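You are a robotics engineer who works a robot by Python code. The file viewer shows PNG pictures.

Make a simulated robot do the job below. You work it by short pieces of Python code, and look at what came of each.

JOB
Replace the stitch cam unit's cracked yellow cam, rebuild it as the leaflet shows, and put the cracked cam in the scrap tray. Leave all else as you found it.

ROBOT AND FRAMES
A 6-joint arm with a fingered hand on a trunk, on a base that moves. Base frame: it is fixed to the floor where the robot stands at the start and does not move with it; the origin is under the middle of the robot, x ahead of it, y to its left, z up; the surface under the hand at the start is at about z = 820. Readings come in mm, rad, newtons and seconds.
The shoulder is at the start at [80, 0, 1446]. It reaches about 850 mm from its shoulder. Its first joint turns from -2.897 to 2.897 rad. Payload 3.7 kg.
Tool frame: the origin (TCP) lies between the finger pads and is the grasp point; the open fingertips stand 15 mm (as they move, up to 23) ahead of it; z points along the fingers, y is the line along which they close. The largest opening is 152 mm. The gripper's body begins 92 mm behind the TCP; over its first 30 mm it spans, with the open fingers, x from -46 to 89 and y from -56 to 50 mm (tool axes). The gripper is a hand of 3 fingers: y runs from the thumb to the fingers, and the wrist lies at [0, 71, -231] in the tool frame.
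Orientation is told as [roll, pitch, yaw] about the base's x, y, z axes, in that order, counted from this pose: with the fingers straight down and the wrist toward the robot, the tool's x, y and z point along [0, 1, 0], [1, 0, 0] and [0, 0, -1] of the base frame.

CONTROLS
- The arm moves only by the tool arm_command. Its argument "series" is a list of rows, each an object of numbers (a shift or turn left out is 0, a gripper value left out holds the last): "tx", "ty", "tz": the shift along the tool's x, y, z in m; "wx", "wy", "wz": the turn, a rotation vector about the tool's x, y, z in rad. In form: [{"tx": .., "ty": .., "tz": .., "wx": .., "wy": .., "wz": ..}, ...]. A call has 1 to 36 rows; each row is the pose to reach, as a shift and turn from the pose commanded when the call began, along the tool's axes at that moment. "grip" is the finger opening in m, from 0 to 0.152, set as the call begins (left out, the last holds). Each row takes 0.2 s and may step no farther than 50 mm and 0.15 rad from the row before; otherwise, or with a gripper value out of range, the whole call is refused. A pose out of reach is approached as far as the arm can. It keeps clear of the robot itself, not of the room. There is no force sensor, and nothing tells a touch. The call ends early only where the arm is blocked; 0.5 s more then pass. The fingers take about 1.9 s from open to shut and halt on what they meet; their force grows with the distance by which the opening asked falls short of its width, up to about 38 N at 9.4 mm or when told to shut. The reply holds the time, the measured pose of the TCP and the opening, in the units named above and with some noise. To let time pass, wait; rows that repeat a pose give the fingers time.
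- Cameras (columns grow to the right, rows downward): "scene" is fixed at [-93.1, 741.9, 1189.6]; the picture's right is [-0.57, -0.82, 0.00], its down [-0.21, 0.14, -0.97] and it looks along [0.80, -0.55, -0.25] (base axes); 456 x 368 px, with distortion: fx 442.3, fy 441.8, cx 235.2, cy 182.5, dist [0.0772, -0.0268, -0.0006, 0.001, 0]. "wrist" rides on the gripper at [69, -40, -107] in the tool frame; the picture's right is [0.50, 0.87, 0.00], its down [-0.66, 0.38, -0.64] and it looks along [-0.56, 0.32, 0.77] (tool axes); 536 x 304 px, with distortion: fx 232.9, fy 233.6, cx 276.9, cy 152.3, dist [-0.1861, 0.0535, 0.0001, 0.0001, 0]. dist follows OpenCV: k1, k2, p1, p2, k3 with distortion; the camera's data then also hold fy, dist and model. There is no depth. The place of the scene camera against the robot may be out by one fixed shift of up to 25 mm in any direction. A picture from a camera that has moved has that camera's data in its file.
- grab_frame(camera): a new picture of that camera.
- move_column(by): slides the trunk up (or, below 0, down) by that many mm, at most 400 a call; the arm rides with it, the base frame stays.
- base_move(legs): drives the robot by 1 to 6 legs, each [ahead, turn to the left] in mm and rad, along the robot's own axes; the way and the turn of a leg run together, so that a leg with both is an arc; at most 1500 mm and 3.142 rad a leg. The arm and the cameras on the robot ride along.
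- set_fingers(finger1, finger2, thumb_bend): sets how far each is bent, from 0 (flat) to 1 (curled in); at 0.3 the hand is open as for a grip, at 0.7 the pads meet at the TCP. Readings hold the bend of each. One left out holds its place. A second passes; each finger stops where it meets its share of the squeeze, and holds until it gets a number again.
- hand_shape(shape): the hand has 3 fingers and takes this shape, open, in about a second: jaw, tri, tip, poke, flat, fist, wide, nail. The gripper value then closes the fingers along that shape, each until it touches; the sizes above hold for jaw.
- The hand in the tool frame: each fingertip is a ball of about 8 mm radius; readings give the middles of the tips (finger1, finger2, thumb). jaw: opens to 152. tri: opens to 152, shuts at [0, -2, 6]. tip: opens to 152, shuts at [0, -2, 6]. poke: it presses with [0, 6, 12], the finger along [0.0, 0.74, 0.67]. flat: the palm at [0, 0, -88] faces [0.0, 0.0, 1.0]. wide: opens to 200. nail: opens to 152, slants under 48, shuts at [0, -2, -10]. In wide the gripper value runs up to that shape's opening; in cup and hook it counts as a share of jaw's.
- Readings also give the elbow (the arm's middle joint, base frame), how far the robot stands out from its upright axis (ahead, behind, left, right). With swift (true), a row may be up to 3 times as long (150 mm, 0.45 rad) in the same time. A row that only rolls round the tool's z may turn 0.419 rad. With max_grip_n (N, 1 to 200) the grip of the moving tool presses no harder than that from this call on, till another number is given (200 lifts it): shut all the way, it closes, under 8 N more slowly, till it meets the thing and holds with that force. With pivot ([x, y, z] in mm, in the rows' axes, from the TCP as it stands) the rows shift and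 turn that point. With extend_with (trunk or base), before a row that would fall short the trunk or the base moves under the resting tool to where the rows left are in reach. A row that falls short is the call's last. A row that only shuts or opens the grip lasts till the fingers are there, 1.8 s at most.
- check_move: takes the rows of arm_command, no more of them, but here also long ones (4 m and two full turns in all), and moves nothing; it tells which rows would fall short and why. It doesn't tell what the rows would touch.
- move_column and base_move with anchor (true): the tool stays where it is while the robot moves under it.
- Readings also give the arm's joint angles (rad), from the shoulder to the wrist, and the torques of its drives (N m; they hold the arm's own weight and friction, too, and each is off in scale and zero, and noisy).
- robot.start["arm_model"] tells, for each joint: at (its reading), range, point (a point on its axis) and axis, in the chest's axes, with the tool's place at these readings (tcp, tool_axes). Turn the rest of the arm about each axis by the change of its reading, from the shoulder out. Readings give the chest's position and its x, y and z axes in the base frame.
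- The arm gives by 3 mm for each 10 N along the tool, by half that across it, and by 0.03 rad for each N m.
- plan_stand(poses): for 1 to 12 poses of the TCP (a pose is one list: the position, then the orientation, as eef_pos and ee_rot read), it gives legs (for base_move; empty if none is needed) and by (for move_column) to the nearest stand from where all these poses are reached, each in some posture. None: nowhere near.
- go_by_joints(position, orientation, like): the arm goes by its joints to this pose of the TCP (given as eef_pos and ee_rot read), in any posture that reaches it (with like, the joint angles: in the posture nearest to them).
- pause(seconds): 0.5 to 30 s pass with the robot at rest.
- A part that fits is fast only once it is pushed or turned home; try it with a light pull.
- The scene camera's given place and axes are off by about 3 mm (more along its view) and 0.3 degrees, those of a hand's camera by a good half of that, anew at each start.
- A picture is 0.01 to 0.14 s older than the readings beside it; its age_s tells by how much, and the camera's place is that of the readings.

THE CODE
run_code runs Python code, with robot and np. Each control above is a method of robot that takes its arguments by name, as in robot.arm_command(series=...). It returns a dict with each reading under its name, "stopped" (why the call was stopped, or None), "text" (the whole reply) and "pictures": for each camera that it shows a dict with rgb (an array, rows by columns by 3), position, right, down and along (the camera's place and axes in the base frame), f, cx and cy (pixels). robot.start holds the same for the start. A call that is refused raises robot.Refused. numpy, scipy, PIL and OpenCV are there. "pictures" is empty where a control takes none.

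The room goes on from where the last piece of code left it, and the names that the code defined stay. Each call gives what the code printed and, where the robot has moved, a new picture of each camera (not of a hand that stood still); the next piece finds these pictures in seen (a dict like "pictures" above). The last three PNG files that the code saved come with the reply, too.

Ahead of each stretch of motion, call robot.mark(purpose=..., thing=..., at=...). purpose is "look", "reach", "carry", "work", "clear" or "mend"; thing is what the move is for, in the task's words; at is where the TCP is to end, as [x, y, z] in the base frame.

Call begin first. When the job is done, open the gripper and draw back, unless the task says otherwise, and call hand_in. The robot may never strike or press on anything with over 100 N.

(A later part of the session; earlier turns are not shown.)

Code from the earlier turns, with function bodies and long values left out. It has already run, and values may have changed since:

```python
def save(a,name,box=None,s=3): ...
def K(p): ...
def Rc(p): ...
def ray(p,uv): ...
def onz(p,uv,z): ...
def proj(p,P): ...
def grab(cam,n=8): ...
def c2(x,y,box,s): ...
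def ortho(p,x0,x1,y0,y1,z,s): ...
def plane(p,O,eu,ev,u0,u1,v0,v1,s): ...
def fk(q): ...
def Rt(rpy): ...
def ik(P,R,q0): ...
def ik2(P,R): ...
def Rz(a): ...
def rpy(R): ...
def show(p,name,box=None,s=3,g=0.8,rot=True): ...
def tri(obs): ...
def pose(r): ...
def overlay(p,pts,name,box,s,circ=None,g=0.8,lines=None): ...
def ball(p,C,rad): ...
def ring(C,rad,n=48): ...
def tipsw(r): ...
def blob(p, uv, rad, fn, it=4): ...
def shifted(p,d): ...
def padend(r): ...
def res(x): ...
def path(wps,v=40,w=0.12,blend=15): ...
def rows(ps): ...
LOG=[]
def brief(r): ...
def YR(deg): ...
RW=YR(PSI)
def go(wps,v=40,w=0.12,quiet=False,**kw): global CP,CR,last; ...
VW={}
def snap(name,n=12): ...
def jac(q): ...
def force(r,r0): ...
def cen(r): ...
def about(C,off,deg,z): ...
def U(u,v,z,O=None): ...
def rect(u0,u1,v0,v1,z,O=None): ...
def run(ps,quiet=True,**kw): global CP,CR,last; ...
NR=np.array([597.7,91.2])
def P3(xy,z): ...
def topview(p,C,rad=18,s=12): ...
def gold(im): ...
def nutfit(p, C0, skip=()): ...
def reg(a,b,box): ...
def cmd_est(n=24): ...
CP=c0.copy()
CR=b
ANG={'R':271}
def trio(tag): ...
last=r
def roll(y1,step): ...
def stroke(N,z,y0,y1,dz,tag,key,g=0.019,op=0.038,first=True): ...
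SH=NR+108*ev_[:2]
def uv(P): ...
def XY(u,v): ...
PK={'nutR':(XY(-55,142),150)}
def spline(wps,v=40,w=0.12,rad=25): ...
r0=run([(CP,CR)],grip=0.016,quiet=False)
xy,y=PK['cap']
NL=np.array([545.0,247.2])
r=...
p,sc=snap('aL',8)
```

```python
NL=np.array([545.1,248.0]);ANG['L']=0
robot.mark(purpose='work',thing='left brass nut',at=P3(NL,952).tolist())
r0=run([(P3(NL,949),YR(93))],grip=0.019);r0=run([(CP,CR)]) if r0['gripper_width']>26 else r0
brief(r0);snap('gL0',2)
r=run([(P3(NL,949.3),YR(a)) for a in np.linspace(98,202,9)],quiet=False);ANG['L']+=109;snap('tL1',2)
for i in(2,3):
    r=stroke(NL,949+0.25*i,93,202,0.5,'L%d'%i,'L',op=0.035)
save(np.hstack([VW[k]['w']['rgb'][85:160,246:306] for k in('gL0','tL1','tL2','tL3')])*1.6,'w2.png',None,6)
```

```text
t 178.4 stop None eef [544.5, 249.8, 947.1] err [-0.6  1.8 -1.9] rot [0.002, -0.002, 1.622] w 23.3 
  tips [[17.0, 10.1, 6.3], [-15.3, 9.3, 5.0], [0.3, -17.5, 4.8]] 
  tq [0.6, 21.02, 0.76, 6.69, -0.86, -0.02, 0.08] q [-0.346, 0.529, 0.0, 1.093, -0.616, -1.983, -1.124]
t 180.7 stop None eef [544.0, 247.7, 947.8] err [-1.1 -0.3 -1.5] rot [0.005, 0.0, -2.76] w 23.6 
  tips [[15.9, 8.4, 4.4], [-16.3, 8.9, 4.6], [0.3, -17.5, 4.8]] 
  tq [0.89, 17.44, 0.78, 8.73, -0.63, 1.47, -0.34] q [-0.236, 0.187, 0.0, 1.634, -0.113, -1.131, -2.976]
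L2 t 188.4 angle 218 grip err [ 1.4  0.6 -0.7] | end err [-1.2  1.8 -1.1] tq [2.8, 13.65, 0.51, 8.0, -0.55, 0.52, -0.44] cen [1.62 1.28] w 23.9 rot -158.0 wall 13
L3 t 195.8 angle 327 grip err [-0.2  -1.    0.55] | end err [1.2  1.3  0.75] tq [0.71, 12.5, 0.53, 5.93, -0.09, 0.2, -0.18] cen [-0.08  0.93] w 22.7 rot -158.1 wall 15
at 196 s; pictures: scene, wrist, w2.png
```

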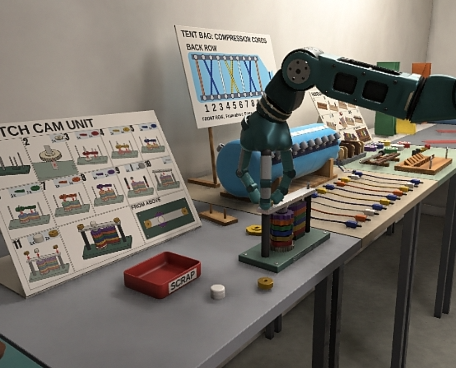

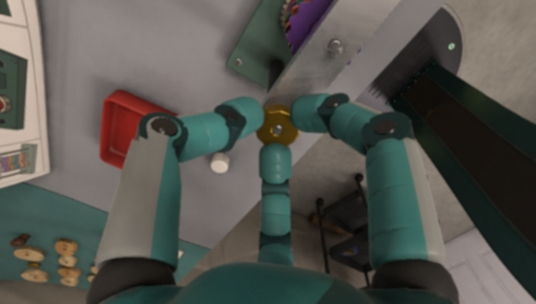

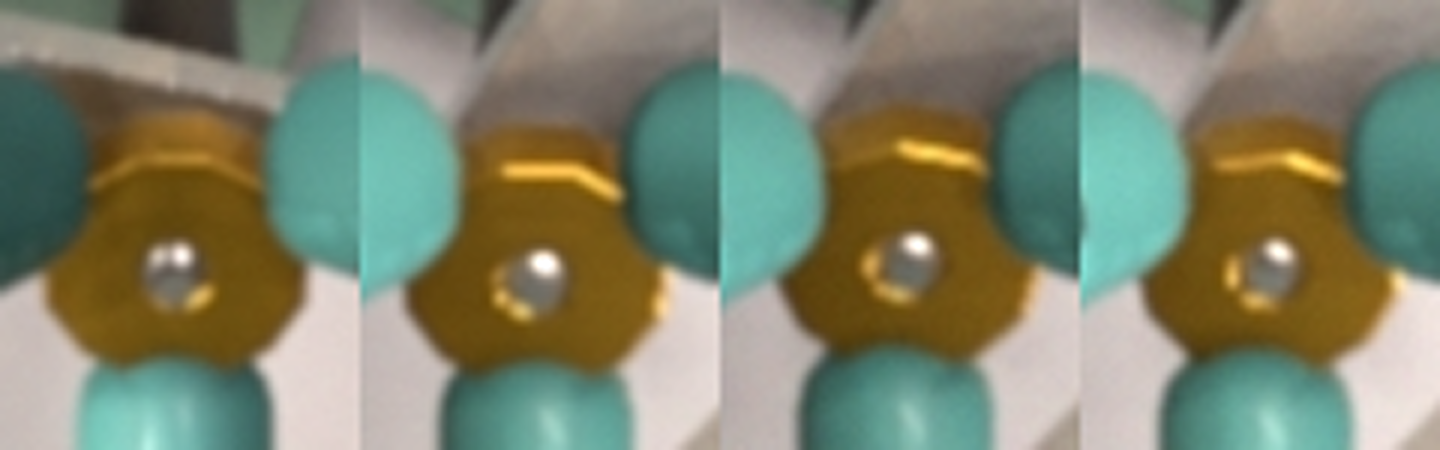

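```python
for i in range(4,13):
    r=stroke(NL,948.2+0.17*i,93,202,0.4,'L%d'%i,'L',op=0.035)
    if r['gripper_width']<21: break
save(np.hstack([VW['tL%d'%k]['w']['rgb'][95:155,251:301] for k in range(4,i+1)])*1.6,'w2.png',None,3.4)
```

```text
L4 t 203.3 angle 436 grip err [-0.1   0.9  -1.28] | end err [-1.4  -0.8  -1.28] tq [1.34, 15.62, 0.08, 8.59, -0.39, 1.36, -0.25] cen [-0.38  0.18] w 22.7 rot -157.8 wall 15
L5 t 210.2 angle 545 grip err [ 1.2  -1.5  -2.35] | end err [ 0.    2.7  -2.35] tq [1.71, 15.18, 0.23, 8.27, -0.47, 1.22, -0.32] cen [1.43 1.16] w 24.9 rot -157.6 wall 13
L6 t 216.6 angle 654 grip err [-0.6   0.6  -0.42] | end err [ 0.6   1.   -0.22] tq [0.36, 14.99, 0.22, 7.8, -0.07, 1.44, -0.11] cen [0.92 1.09] w 21.6 rot -158.0 wall 11
L7 t 224.1 angle 763 grip err [-0.1   0.4  -2.19] | end err [-2.3   1.   -1.69] tq [2.75, 15.09, 0.21, 8.49, -0.65, 1.43, -0.41] cen [-0.67 -0.66] w 23.9 rot -158.2 wall 14
L8 t 230.8 angle 872 grip err [-0.4   0.8  -0.56] | end err [1.   1.4  1.04] tq [1.35, 13.22, 0.44, 6.39, -0.24, 0.43, -0.25] cen [0.96 0.29] w 20.7 rot -157.9 wall 14
at 231 s; pictures: scene, wrist, w2.png
```

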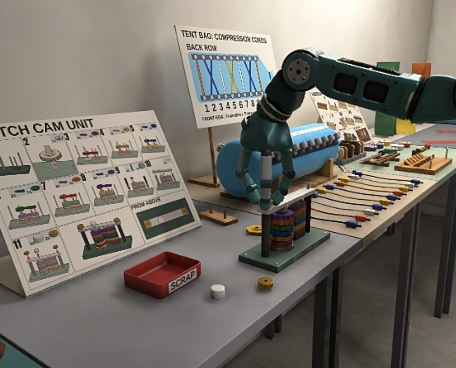

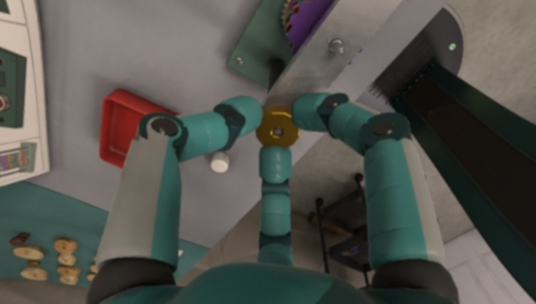

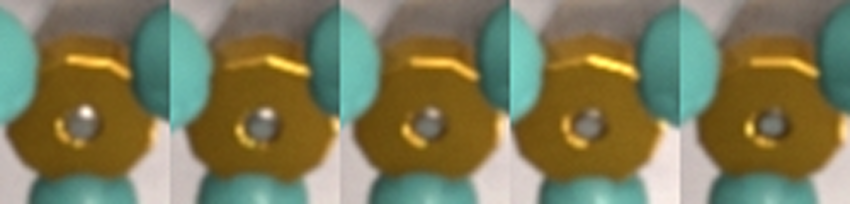

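```python
if i==12 and last['gripper_width']>21:
  for i in range(13,16):
    r=stroke(NL,950.4,93,202,3.0,'L%d'%i,'L',op=0.035)
    if r['joint torques'][3]<7.6 and r['eef_pos'][2]-CP[2]>-1.6: break
save(np.hstack([VW['tL%d'%k]['w']['rgb'][85:160,246:306] for k in range(12,i+1)])*1.6,'w2.png',None,6)
```

```text
Traceback (most recent call last):
  File "code47", line 6, in <module>
    save(np.hstack([VW['tL%d'%k]['w']['rgb'][85:160,246:306] for k in range(12,i+1)])*1.6,'w2.png',None,6)
         ~~~~~~~~~^^^^^^^^^^^^^^^^^^^^^^^^^^^^^^^^^^^^^^^^^^^^^^^^^^^^^^^^^^^^^^^^^^^
ValueError: need at least one array to concatenate
at 231 s; pictures: none, as the robot has not moved
```

```python
for i in range(9,13):
    r=stroke(NL,948.0+0.17*i,93,202,0.4,'L%d'%i,'L',op=0.035,g=0.018)
for i in range(13,16):
    r=stroke(NL,950.2,93,202,3.2,'L%d'%i,'L',op=0.035,g=0.018)
    if r['joint torques'][3]<7.6 and r['eef_pos'][2]-CP[2]>-1.6: break
save(np.hstack([VW['tL%d'%k]['w']['rgb'][85:160,246:306] for k in range(11,i+1)])*1.6,'w2.png',None,5)
```

```text
L9 t 237.8 angle 981 grip err [-0.2   0.1  -1.53] | end err [-1.    0.8  -1.93] tq [1.49, 15.55, 0.59, 8.85, -0.39, 1.68, -0.36] cen [-0.11  0.53] w 22.1 rot -157.7 wall 8
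L10 t 245.4 angle 1090 grip err [-0.5  0.6 -1.9] | end err [ 1.1  2.2 -0.4] tq [2.51, 13.77, 0.52, 8.01, -0.55, 0.6, -0.33] cen [0.55 0.77] w 25.0 rot -157.9 wall 10
L11 t 252.1 angle 1199 grip err [-0.4   0.2  -0.97] | end err [-0.4  -0.1  -1.87] tq [-0.53, 15.6, 0.22, 8.6, 0.02, 1.58, -0.01] cen [-0.9   0.51] w 25.3 rot -158.0 wall 9
L12 t 258.3 angle 1308 grip err [ 0.4   0.7  -2.24] | end err [-0.1   3.3  -1.54] tq [1.87, 14.17, 0.25, 7.47, -0.47, 0.87, -0.28] cen [0.82 1.22] w 25.0 rot -157.9 wall 8
L13 t 264.8 angle 1417 grip err [ 1.2 -0.4 -0.6] | end err [-0.1  1.6 -3.7] tq [1.89, 17.9, 0.59, 10.26, -0.53, 1.77, -0.28] cen [2.27 0.81] w 24.9 rot -157.9 wall 7
L14 t 271.0 angle 1526 grip err [ 0.8  0.7 -2.5] | end err [-0.1 -0.1 -0.2] tq [0.44, 14.53, 0.1, 7.52, -0.54, 1.53, -0.18] cen [ 1.22 -0.28] w 25.9 rot -157.7 wall 8
at 271 s; pictures: scene, wrist, w2.png
```

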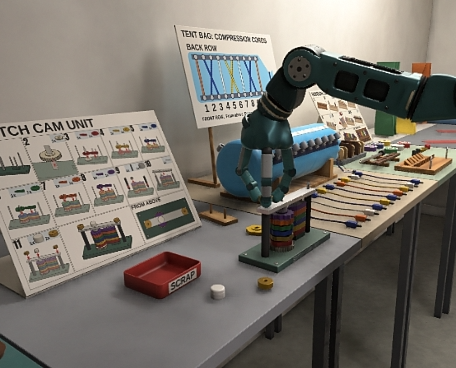

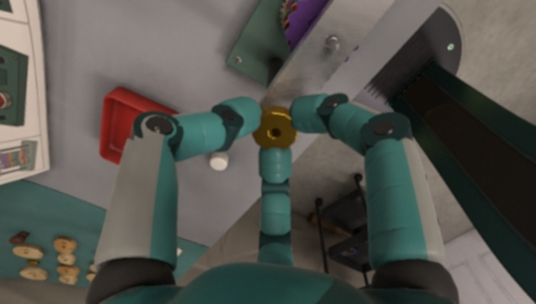

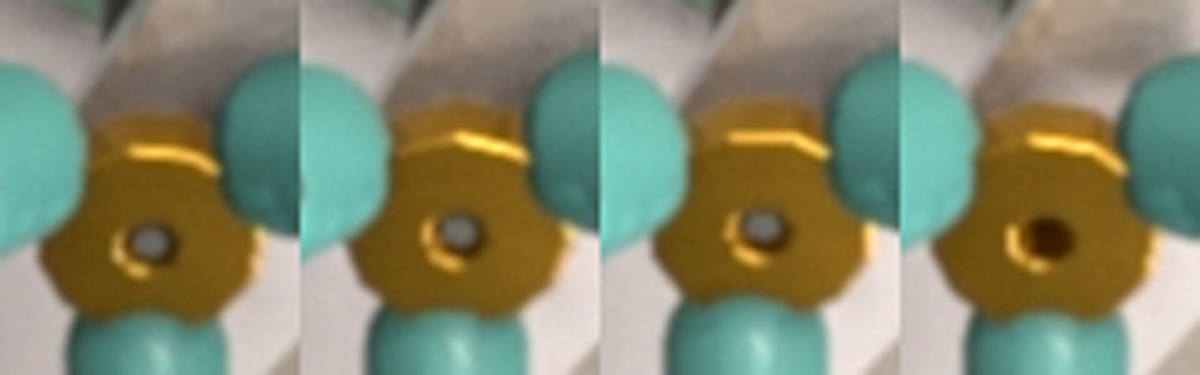

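```python
PK['nutL']=(XY(-55,274),200);xy,y=PK['nutL']
print(robot.check_move(series=rows([(P3(xy,834),YR(y))])).get('would fall short'))
robot.mark(purpose='carry',thing='left brass nut',at=P3(xy,835).tolist())
snap('freeL',6)
r=go([(P3(NL,968),YR(201))],v=5)
p,sc=snap('upL',10);show(p,'w0.png',(216,50,336,170),7);show(sc,'s0.png',(240,160,320,230),12)
r=run(spline([(P3(XY(-20,130),972),YR(200)),(P3(xy,915),YR(y)),(P3(xy,848),YR(y),30),(P3(xy,835.3),YR(y),5)],w=0.14),quiet=False)
p,sc=snap('pkL',8);show(sc,'s.png',(140,230,290,340),7)
```

```text
None
t 272.1 stop None eef [546.0, 248.1, 967.4] err [ 0.9  0.1 -0.6] rot [0.0, 0.007, -2.772] w 25.9 
  tips [[16.1, 9.0, 4.4], [-14.4, 7.7, 4.1], [0.5, -17.8, 4.1]] 
  tq [-0.16, 13.04, 0.25, 6.3, 0.05, 0.64, -0.04] q [-0.237, 0.194, 0.0, 1.698, -0.117, -1.199, -2.971]
t 274.8 stop None eef [421.5, 434.1, 834.0] err [-1.33 -1.15 -1.3 ] rot [-0.002, -0.003, -2.794] w 26.0 
  tips [[16.1, 9.0, 4.4], [-14.4, 7.7, 4.1], [0.5, -17.8, 4.1]] 
  tq [-0.77, 16.04, 0.29, 5.81, -0.19, 0.16, -0.06] q [-0.805, 0.457, 0.0, 0.77, -0.658, -0.801, -2.018]
at 275 s; pictures: scene, wrist, w0.png, s0.png, s.png
```

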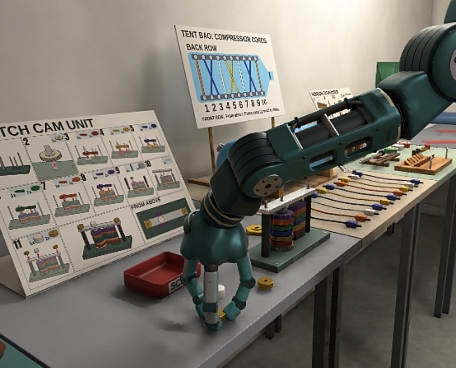

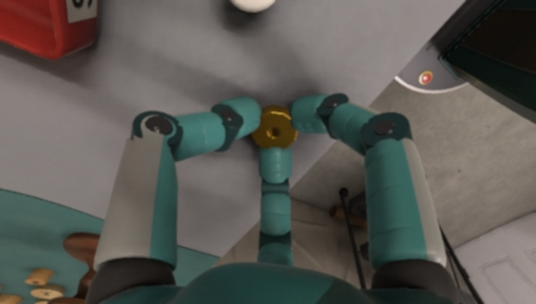

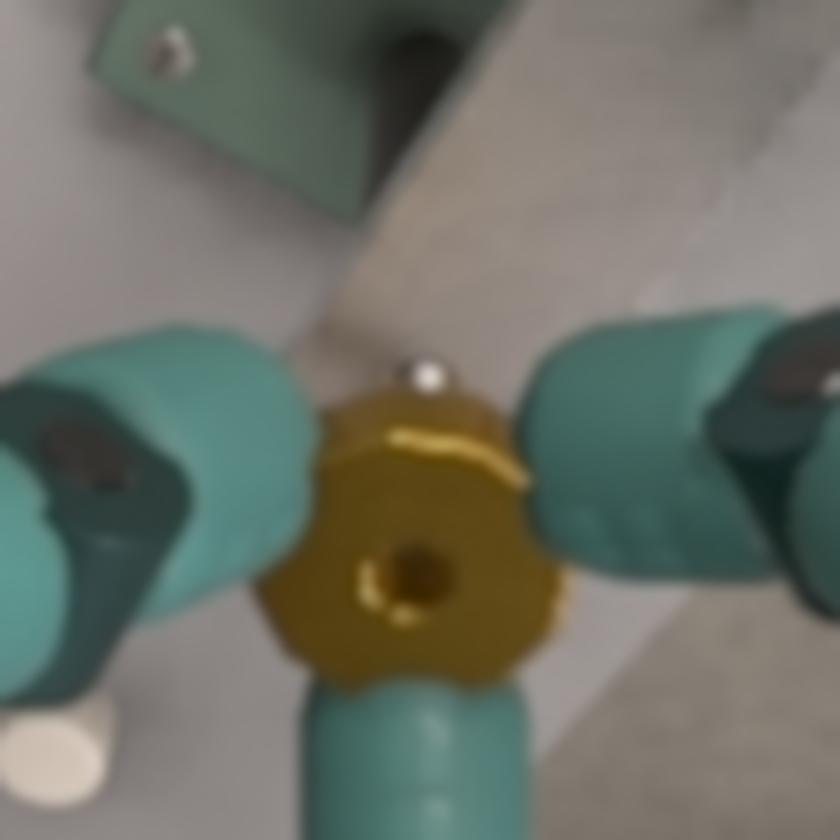

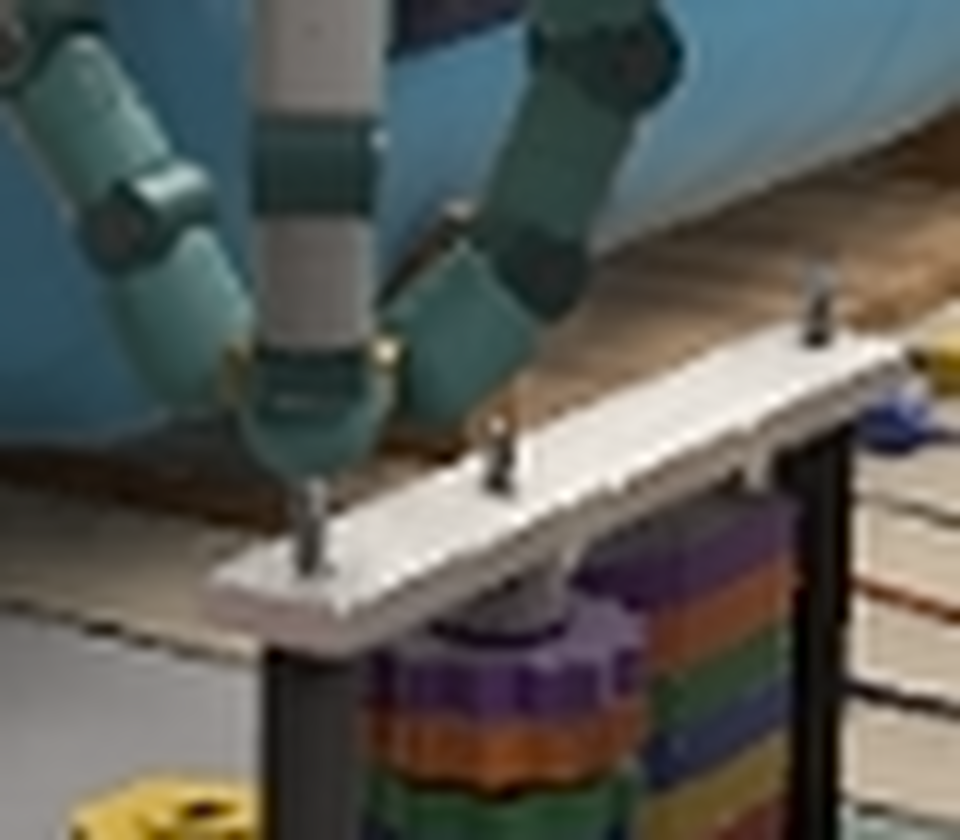

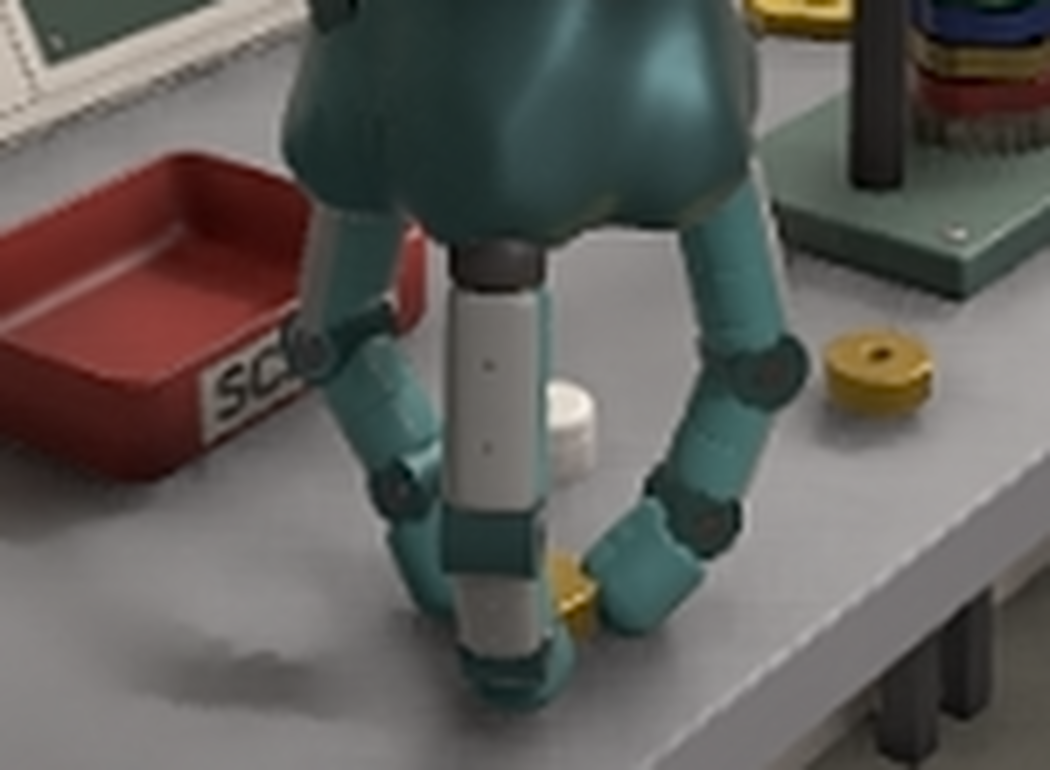

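```python
robot.mark(purpose='clear',thing='left brass nut',at=P3(xy,900).tolist())
r=run([(CP,CR),(CP,CR)],grip=0.038)
AZ=np.arctan2(*(NL-NR)[::-1]);print(np.degrees(AZ),np.linalg.norm(NL-NR))
BR=XY(7.8,-26)
r=run(spline([(P3(xy,852),YR(y),10),(P3(xy,900),YR(y))]))
robot.mark(purpose='reach',thing='bridge',at=P3(BR,935).tolist())
r=run(spline([(P3(XY(-25,150),978),YR(175)),(P3(BR,978),RW)],w=0.145),grip=0.062,quiet=False)
c0=CP.copy();r=robot.move_column(by=-125,anchor=True);last=r;print(r['text'])
a,b,sd=cmd_est();print(a-c0,np.degrees(rpy(b)),sd)
p,sc=snap('hB',12);show(p,'w.png',(116,0,436,250),4);show(sc,'s.png',(180,160,340,340),6)
```

```text
108.54450084909854 165.38742394752995
t 280.0 stop None eef [578.0, 170.6, 977.1] err [-0.73 -0.76 -0.9 ] rot [-0.003, -0.001, 2.427] w 61.0 
  tips [[34.0, 19.7, 7.3], [-34.1, 19.7, 6.6], [-0.1, -38.0, 6.0]] 
  tq [-0.68, 14.1, 0.37, 6.36, -0.31, 0.47, -0.12] q [-0.164, 0.311, 0.0, 1.567, -0.634, -1.567, -2.059]
t: 282.4
eef_pos: [578.7, 172.0, 977.5]
ee_rot: [-0.004, -0.001, 2.418]
gripper_width: 61.0
shape: jaw
bend: [0.53, 0.54, 0.54]
fingertips: [[34.0, 19.7, 7.3], [-34.1, 19.7, 6.6], [-0.1, -38.0, 6.0]]
joint angles: [-0.168, 0.447, 0.0, 1.85, -0.682, -1.904, -2.311]
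joint torques: [-0.21, 15.68, 0.65, 4.94, -0.15, 0.56, 0.04]
elbow: [327.0, 116.6, 1062.2]
trunk travel left (down, up): [-712.0, 128.0]
robot x, y, heading: [90.7, 11.8, 0.294]
stands out: [561.0, 268.0, 304.0, 304.0]
chest position: [92.6, 14.5, 1353.1]
chest axes: [[0.9548, 0.2972, -0.0001], [-0.2972, 0.9548, 0.0], [0.0001, 0.0, 1.0]]
[-0.5  -0.37 -0.72] [  0.01  -0.01 138.78] 0.22957087746797833
at 282 s; pictures: scene, wrist, w.png, s.png
```

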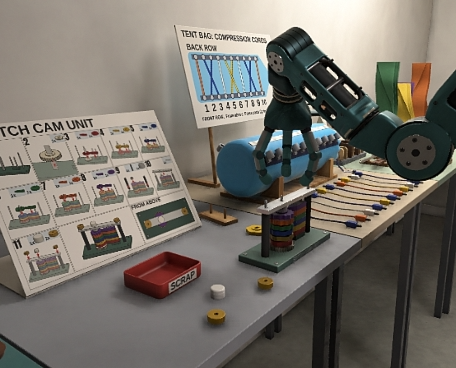

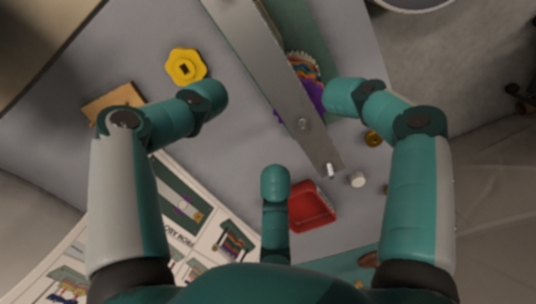

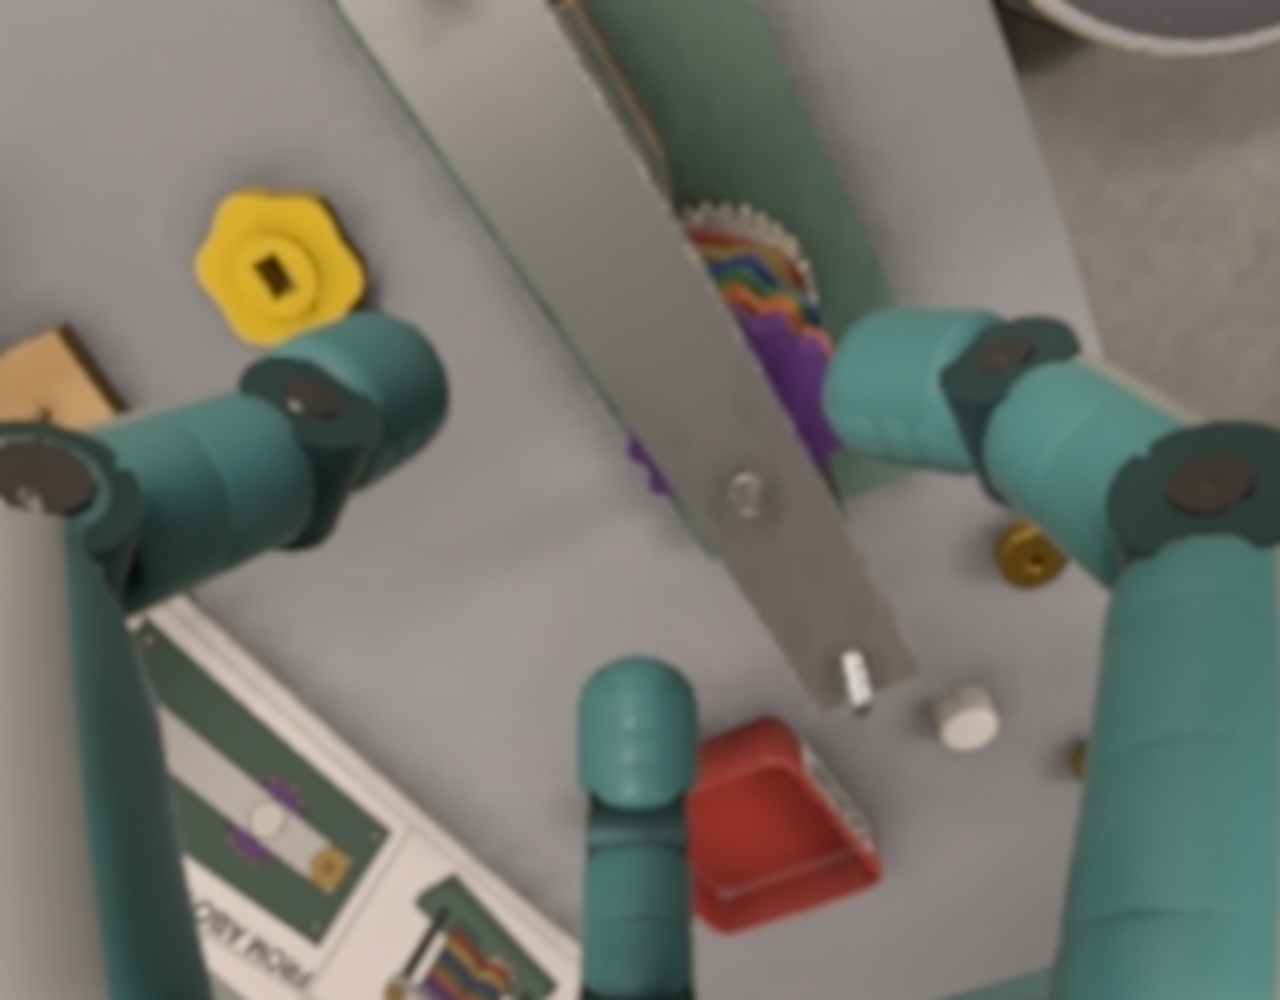

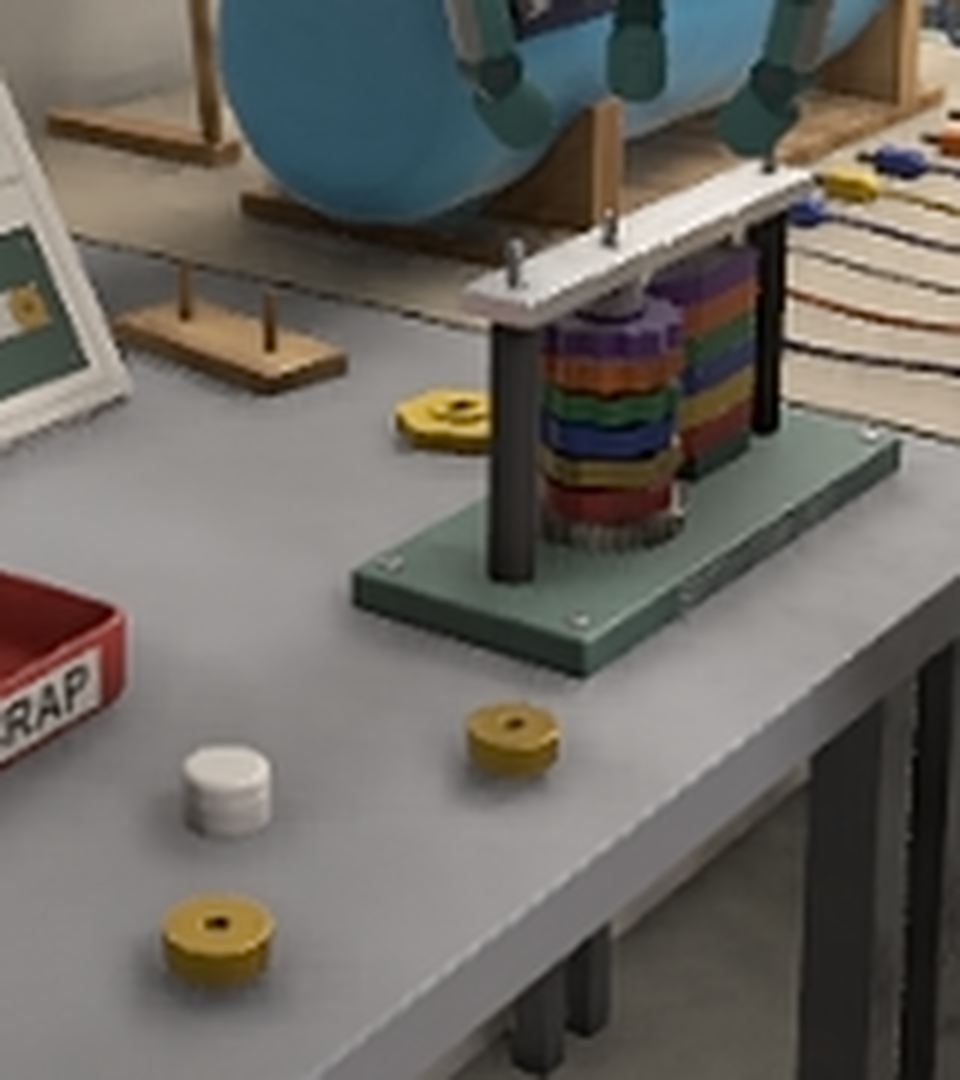

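```python
r=go([(P3(BR,945),RW,20),(P3(BR,934.5),RW,6)])
p,sc=snap('aB',10);show(p,'w.png',(166,20,406,220),5)
T=tipsw(r);overlay(sc,T,'s.png',(250,160,330,230),14,lines=[rect(-13,13,-120,68,928,SH),rect(-13,13,-120,68,922,SH)]);
```

```text
t 283.6 stop None eef [577.9, 171.7, 932.9] err [-0.83  0.34 -1.6 ] rot [-0.002, -0.001, 2.418] w 61.0 
  tips [[34.0, 19.7, 7.3], [-34.1, 19.7, 6.6], [-0.1, -38.0, 6.0]] 
  tq [-0.52, 15.61, 0.58, 6.46, -0.28, 0.47, -0.06] q [-0.169, 0.382, 0.0, 1.766, -0.658, -1.791, -2.217]
at 284 s; pictures: scene, wrist, w.png, s.png
```

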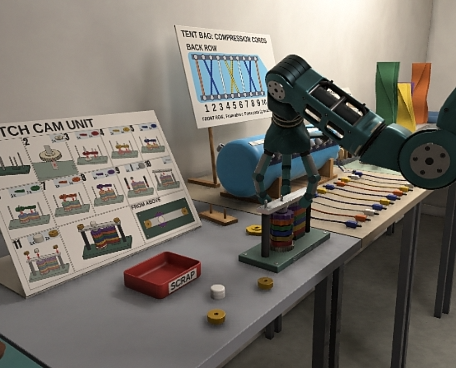

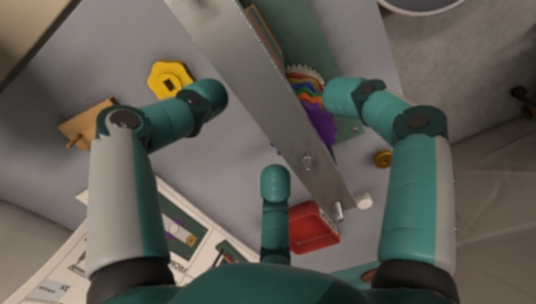

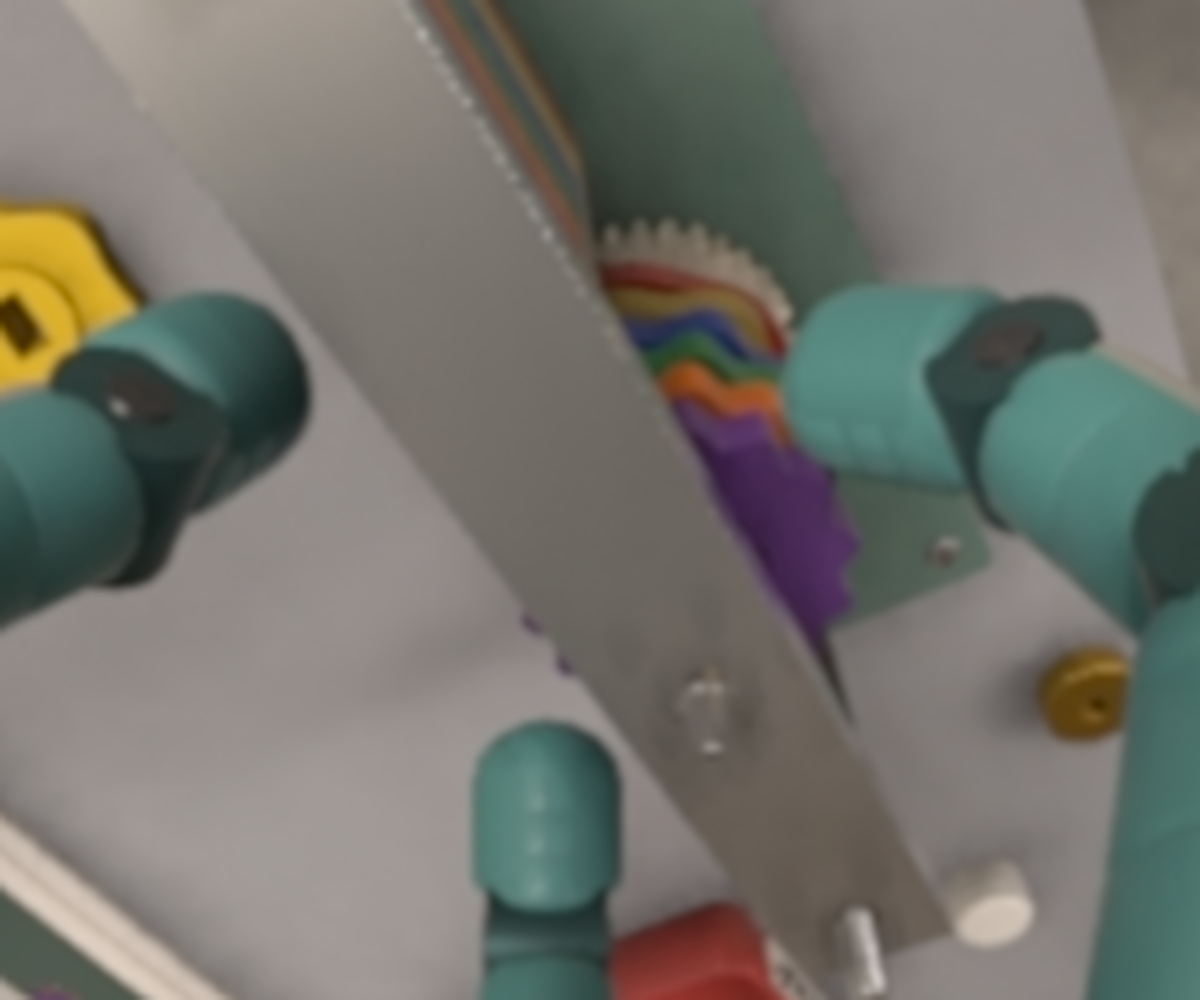

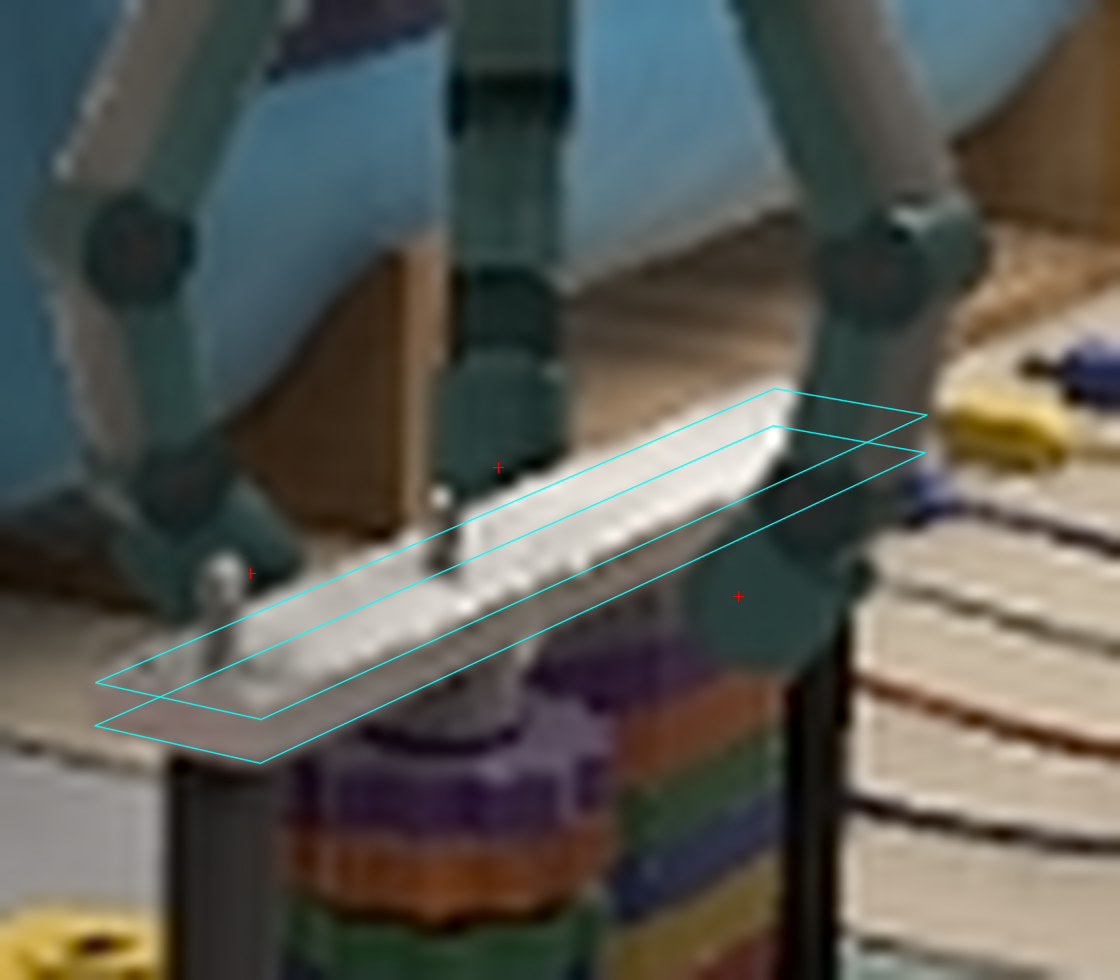

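```python
ra_=last
r=run([(CP,CR)],grip=0.031,quiet=False);print(cen(r),force(r,ra_))
p,sc=snap('gB',10);show(p,'w.png',(166,20,406,220),5);show(sc,'s.png',(250,160,330,230),12)
```

```text
t 284.7 stop None eef [581.9, 173.9, 932.6] err [ 3.17  2.54 -1.9 ] rot [-0.005, 0.001, 2.418] w 33.1 
  tips [[25.3, 14.9, 6.8], [-11.4, 5.8, 0.8], [-0.3, -13.3, -0.1]] 
  tq [-0.24, 12.88, 0.35, 4.54, -0.28, -1.27, -0.46] q [-0.169, 0.384, 0.0, 1.765, -0.658, -1.787, -2.213]
(array([9.57, 5.18]), np.float64(18.48518135393995)) [-6.06 -1.93 -2.15]
at 285 s; pictures: scene, wrist, w.png, s.png
```

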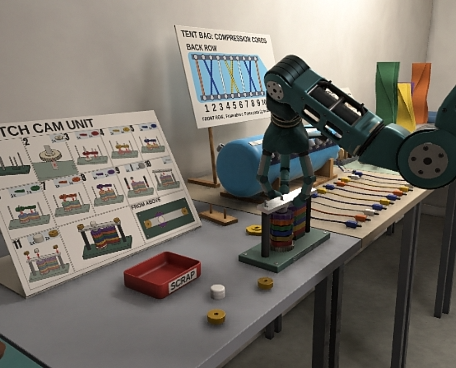

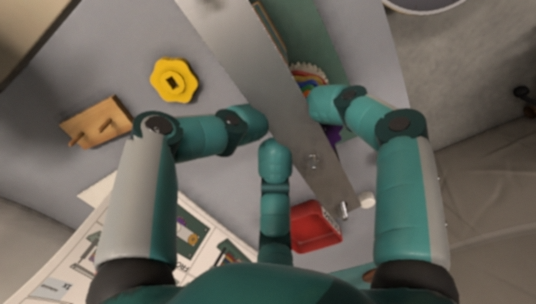

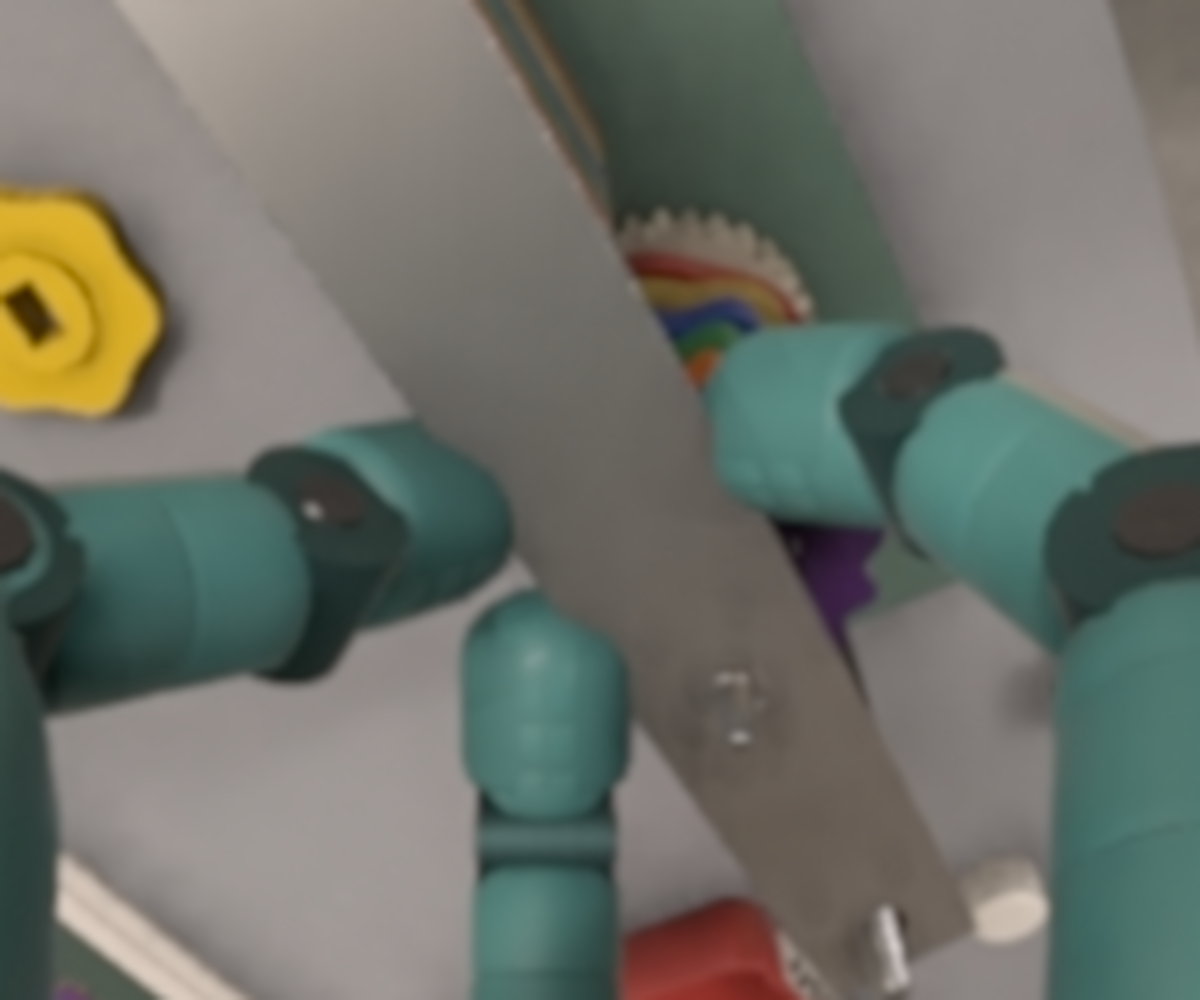

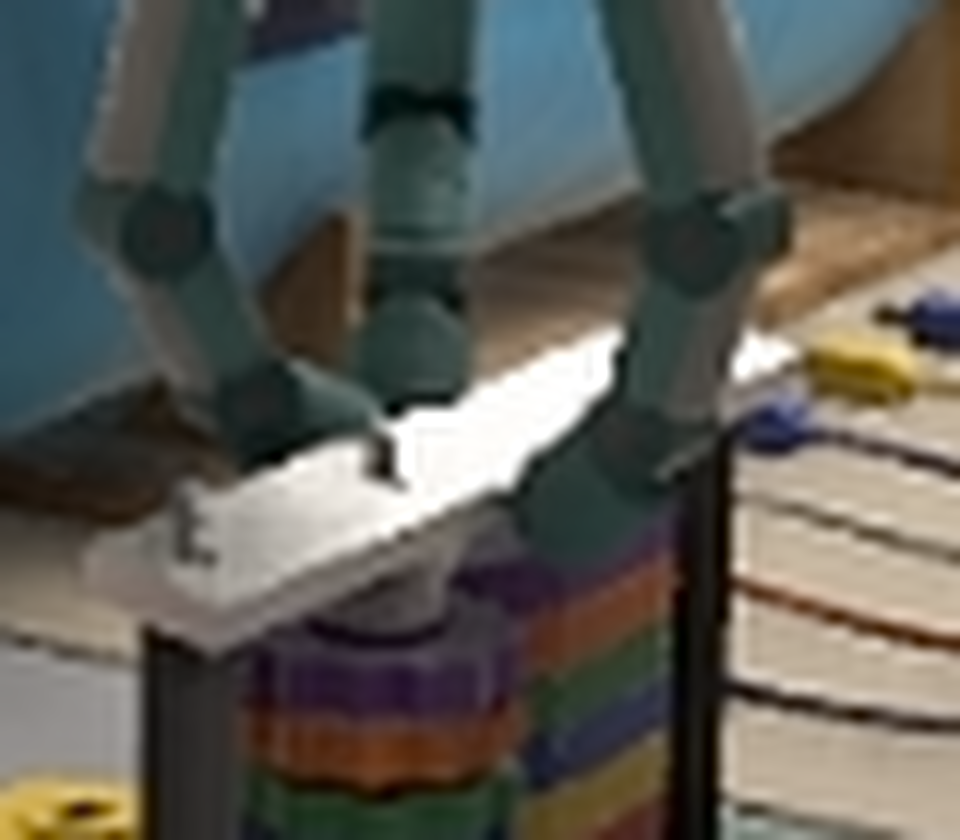

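```python
for c,R_,r_ in LOG[-60:]:
    t=np.array(r_['fingertips'])
    if r_['t']>262: print(r_['t'],r_['bend'],np.hypot(t[:,0],t[:,1]),t[:,2],r_['gripper_width'])
p=VW['aB']['w']
for z in(928,):
    print('back',[uv(onz(p,c2(x,y,(166,20),5),z)) for x,y in[(70,20),(300,310),(520,590),(760,900)]])
    print('front',[uv(onz(p,c2(x,y,(166,20),5),z)) for x,y in[(422,32),(547,237),(770,600),(955,930)]])
    print('pin',uv(onz(p,c2(708,700,(166,20),5),z)),'stud',uv(onz(p,c2(855,918,(166,20),5),z)))
print(uv(VW['aB']['r']['eef_pos']),uv(p['position']-RW@[69.7,-39.9,-106]))
```

```text
262.7 [0.65, 0.66, 0.64] [19.98 17.94 17.4 ] [4.8 4.5 4.4] 25.2
264.8 [0.65, 0.66, 0.64] [19.98 16.06 16.8 ] [4.8 4.  3.2] 24.9
267.6 [0.61, 0.61, 0.6] [25.81 25.11 26.1 ] [5.8 6.2 5.5] 35.8
268.9 [0.65, 0.66, 0.63] [20.37 17.98 18.3 ] [5.7 5.7 5.2] 25.7
271.0 [0.66, 0.67, 0.63] [18.44 16.33 17.81] [4.4 4.1 4.1] 25.9
272.1 [0.66, 0.67, 0.63] [18.44 16.33 17.81] [4.4 4.1 4.1] 25.9
274.8 [0.66, 0.67, 0.63] [18.44 16.33 17.81] [4.4 4.1 4.1] 26.0
276.5 [0.61, 0.61, 0.6] [26.17 26.02 26.1 ] [5.7 5.8 6.1] 37.5
277.7 [0.6, 0.61, 0.6] [27.15 26.02 27.6 ] [5.8 5.8 6.3] 37.4
280.0 [0.53, 0.54, 0.54] [39.29 39.38 38.  ] [7.3 6.6 6. ] 61.0
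283.6 [0.53, 0.54, 0.54] [39.29 39.38 38.  ] [7.3 6.6 6. ] 61.0
284.7 [0.59, 0.71, 0.63] [29.36 12.79 13.3 ] [ 6.8  0.8 -0.1] 33.1
back [array([  15.12, -101.86]), array([ 14.16, -67.11]), array([ 13.14, -25.26]), array([11.81, 43.59])]
front [array([-11.57, -83.28]), array([-11.43, -60.78]), array([-12.26,  -8.9 ]), array([-12.5 ,  67.78])]
pin [1.22 1.99] stud [ 0.59 55.79]
[  7.13 -25.41] [  8.01 -25.26]
at 285 s; pictures: none, as the robot has not moved
```

```python
robot.mark(purpose='mend',thing='bridge',at=P3(XY(8.6,-26),934.5).tolist())
BR=XY(8.6,-26)
r=run([(CP,CR),(CP,CR),(P3(BR,934.5),RW)],grip=0.054,max_grip_n=15,quiet=False);ra_=r
p,sc=snap('aB2',6);show(p,'w0.png',(166,20,406,220),4)
def bend(r_): return 0.3+(84-r_)/190
def fingers(r1,r2,r3):
    global last
    kw={k:round(bend(x),4) for k,x in(('finger1',r1),('finger2',r2),('thumb_bend',r3)) if x is not None}
    r=robot.set_fingers(**kw);last=r;LOG.append((CP.copy(),CR.copy(),r));t=np.array(r['fingertips'])
    print('fingers',r['bend'],'r',np.hypot(t[:,0],t[:,1]),'z',t[:,2],'err',np.array(r['eef_pos'])-CP,'tq',r['joint torques'],r['stopped']);return r
```

```text
t 286.2 stop None eef [579.0, 172.0, 932.0] err [-0.49  0.39 -2.5 ] rot [-0.002, -0.001, 2.418] w 54.7 
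  tips [[30.7, 17.5, 6.0], [-31.2, 18.3, 6.5], [-0.3, -35.6, 5.8]] 
  tq [-0.13, 15.6, 0.58, 5.51, -0.21, 0.45, -0.11] q [-0.166, 0.382, 0.0, 1.766, -0.656, -1.789, -2.217]
at 286 s; pictures: scene, wrist, w0.png
```

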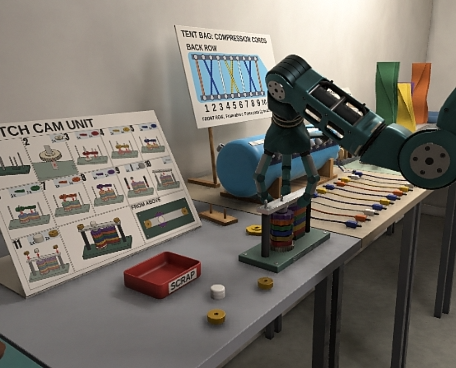

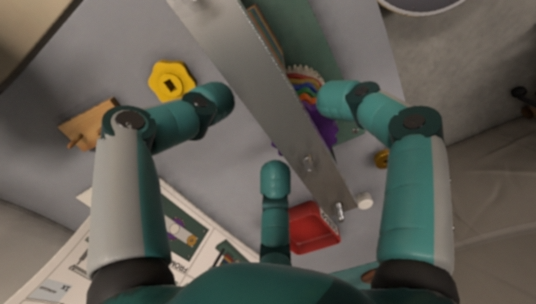

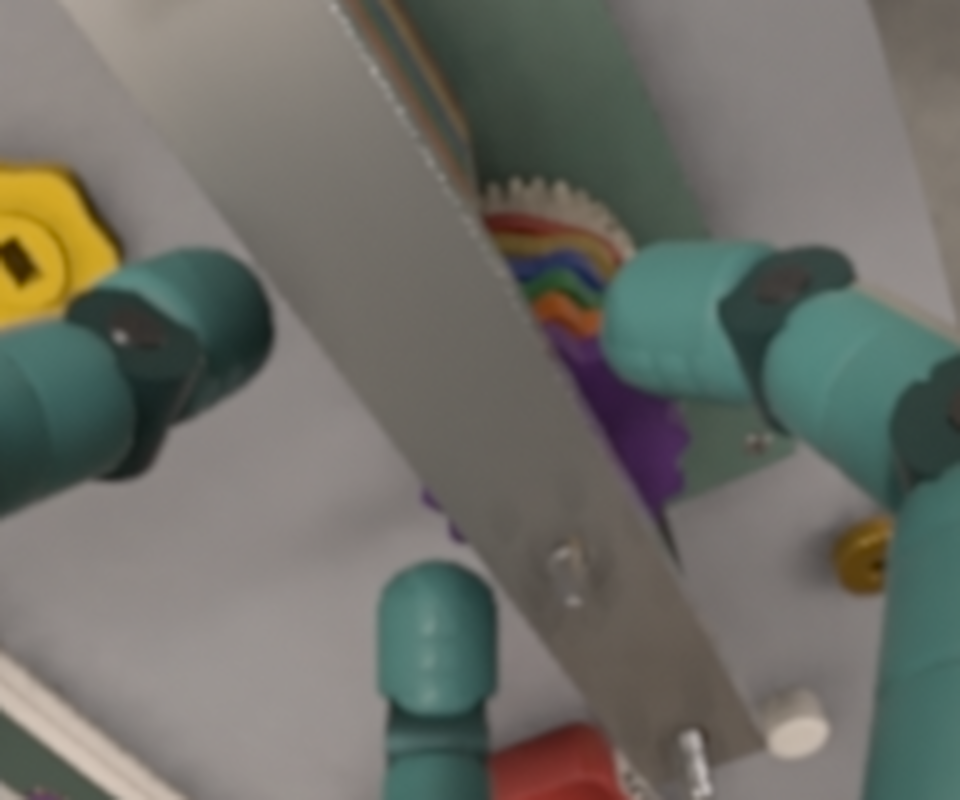

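```python
robot.mark(purpose='reach',thing='bridge',at=P3(BR,934.5).tolist())
r=fingers(25.5,27,27);print(force(r,ra_))
p,sc=snap('gB',10);show(p,'w.png',(166,20,406,220),5);show(sc,'s.png',(250,160,330,230),12)
```

```text
fingers [0.6, 0.6, 0.6] r [28.68 27.36 26.5 ] z [6.3 5.4 7.3] err [-0.49  0.39 -2.3 ] tq [-0.26, 15.73, 0.44, 5.55, -0.21, 0.47, -0.11] None
[-0.02  0.09  0.26]
at 287 s; pictures: scene, wrist, w.png, s.png
```

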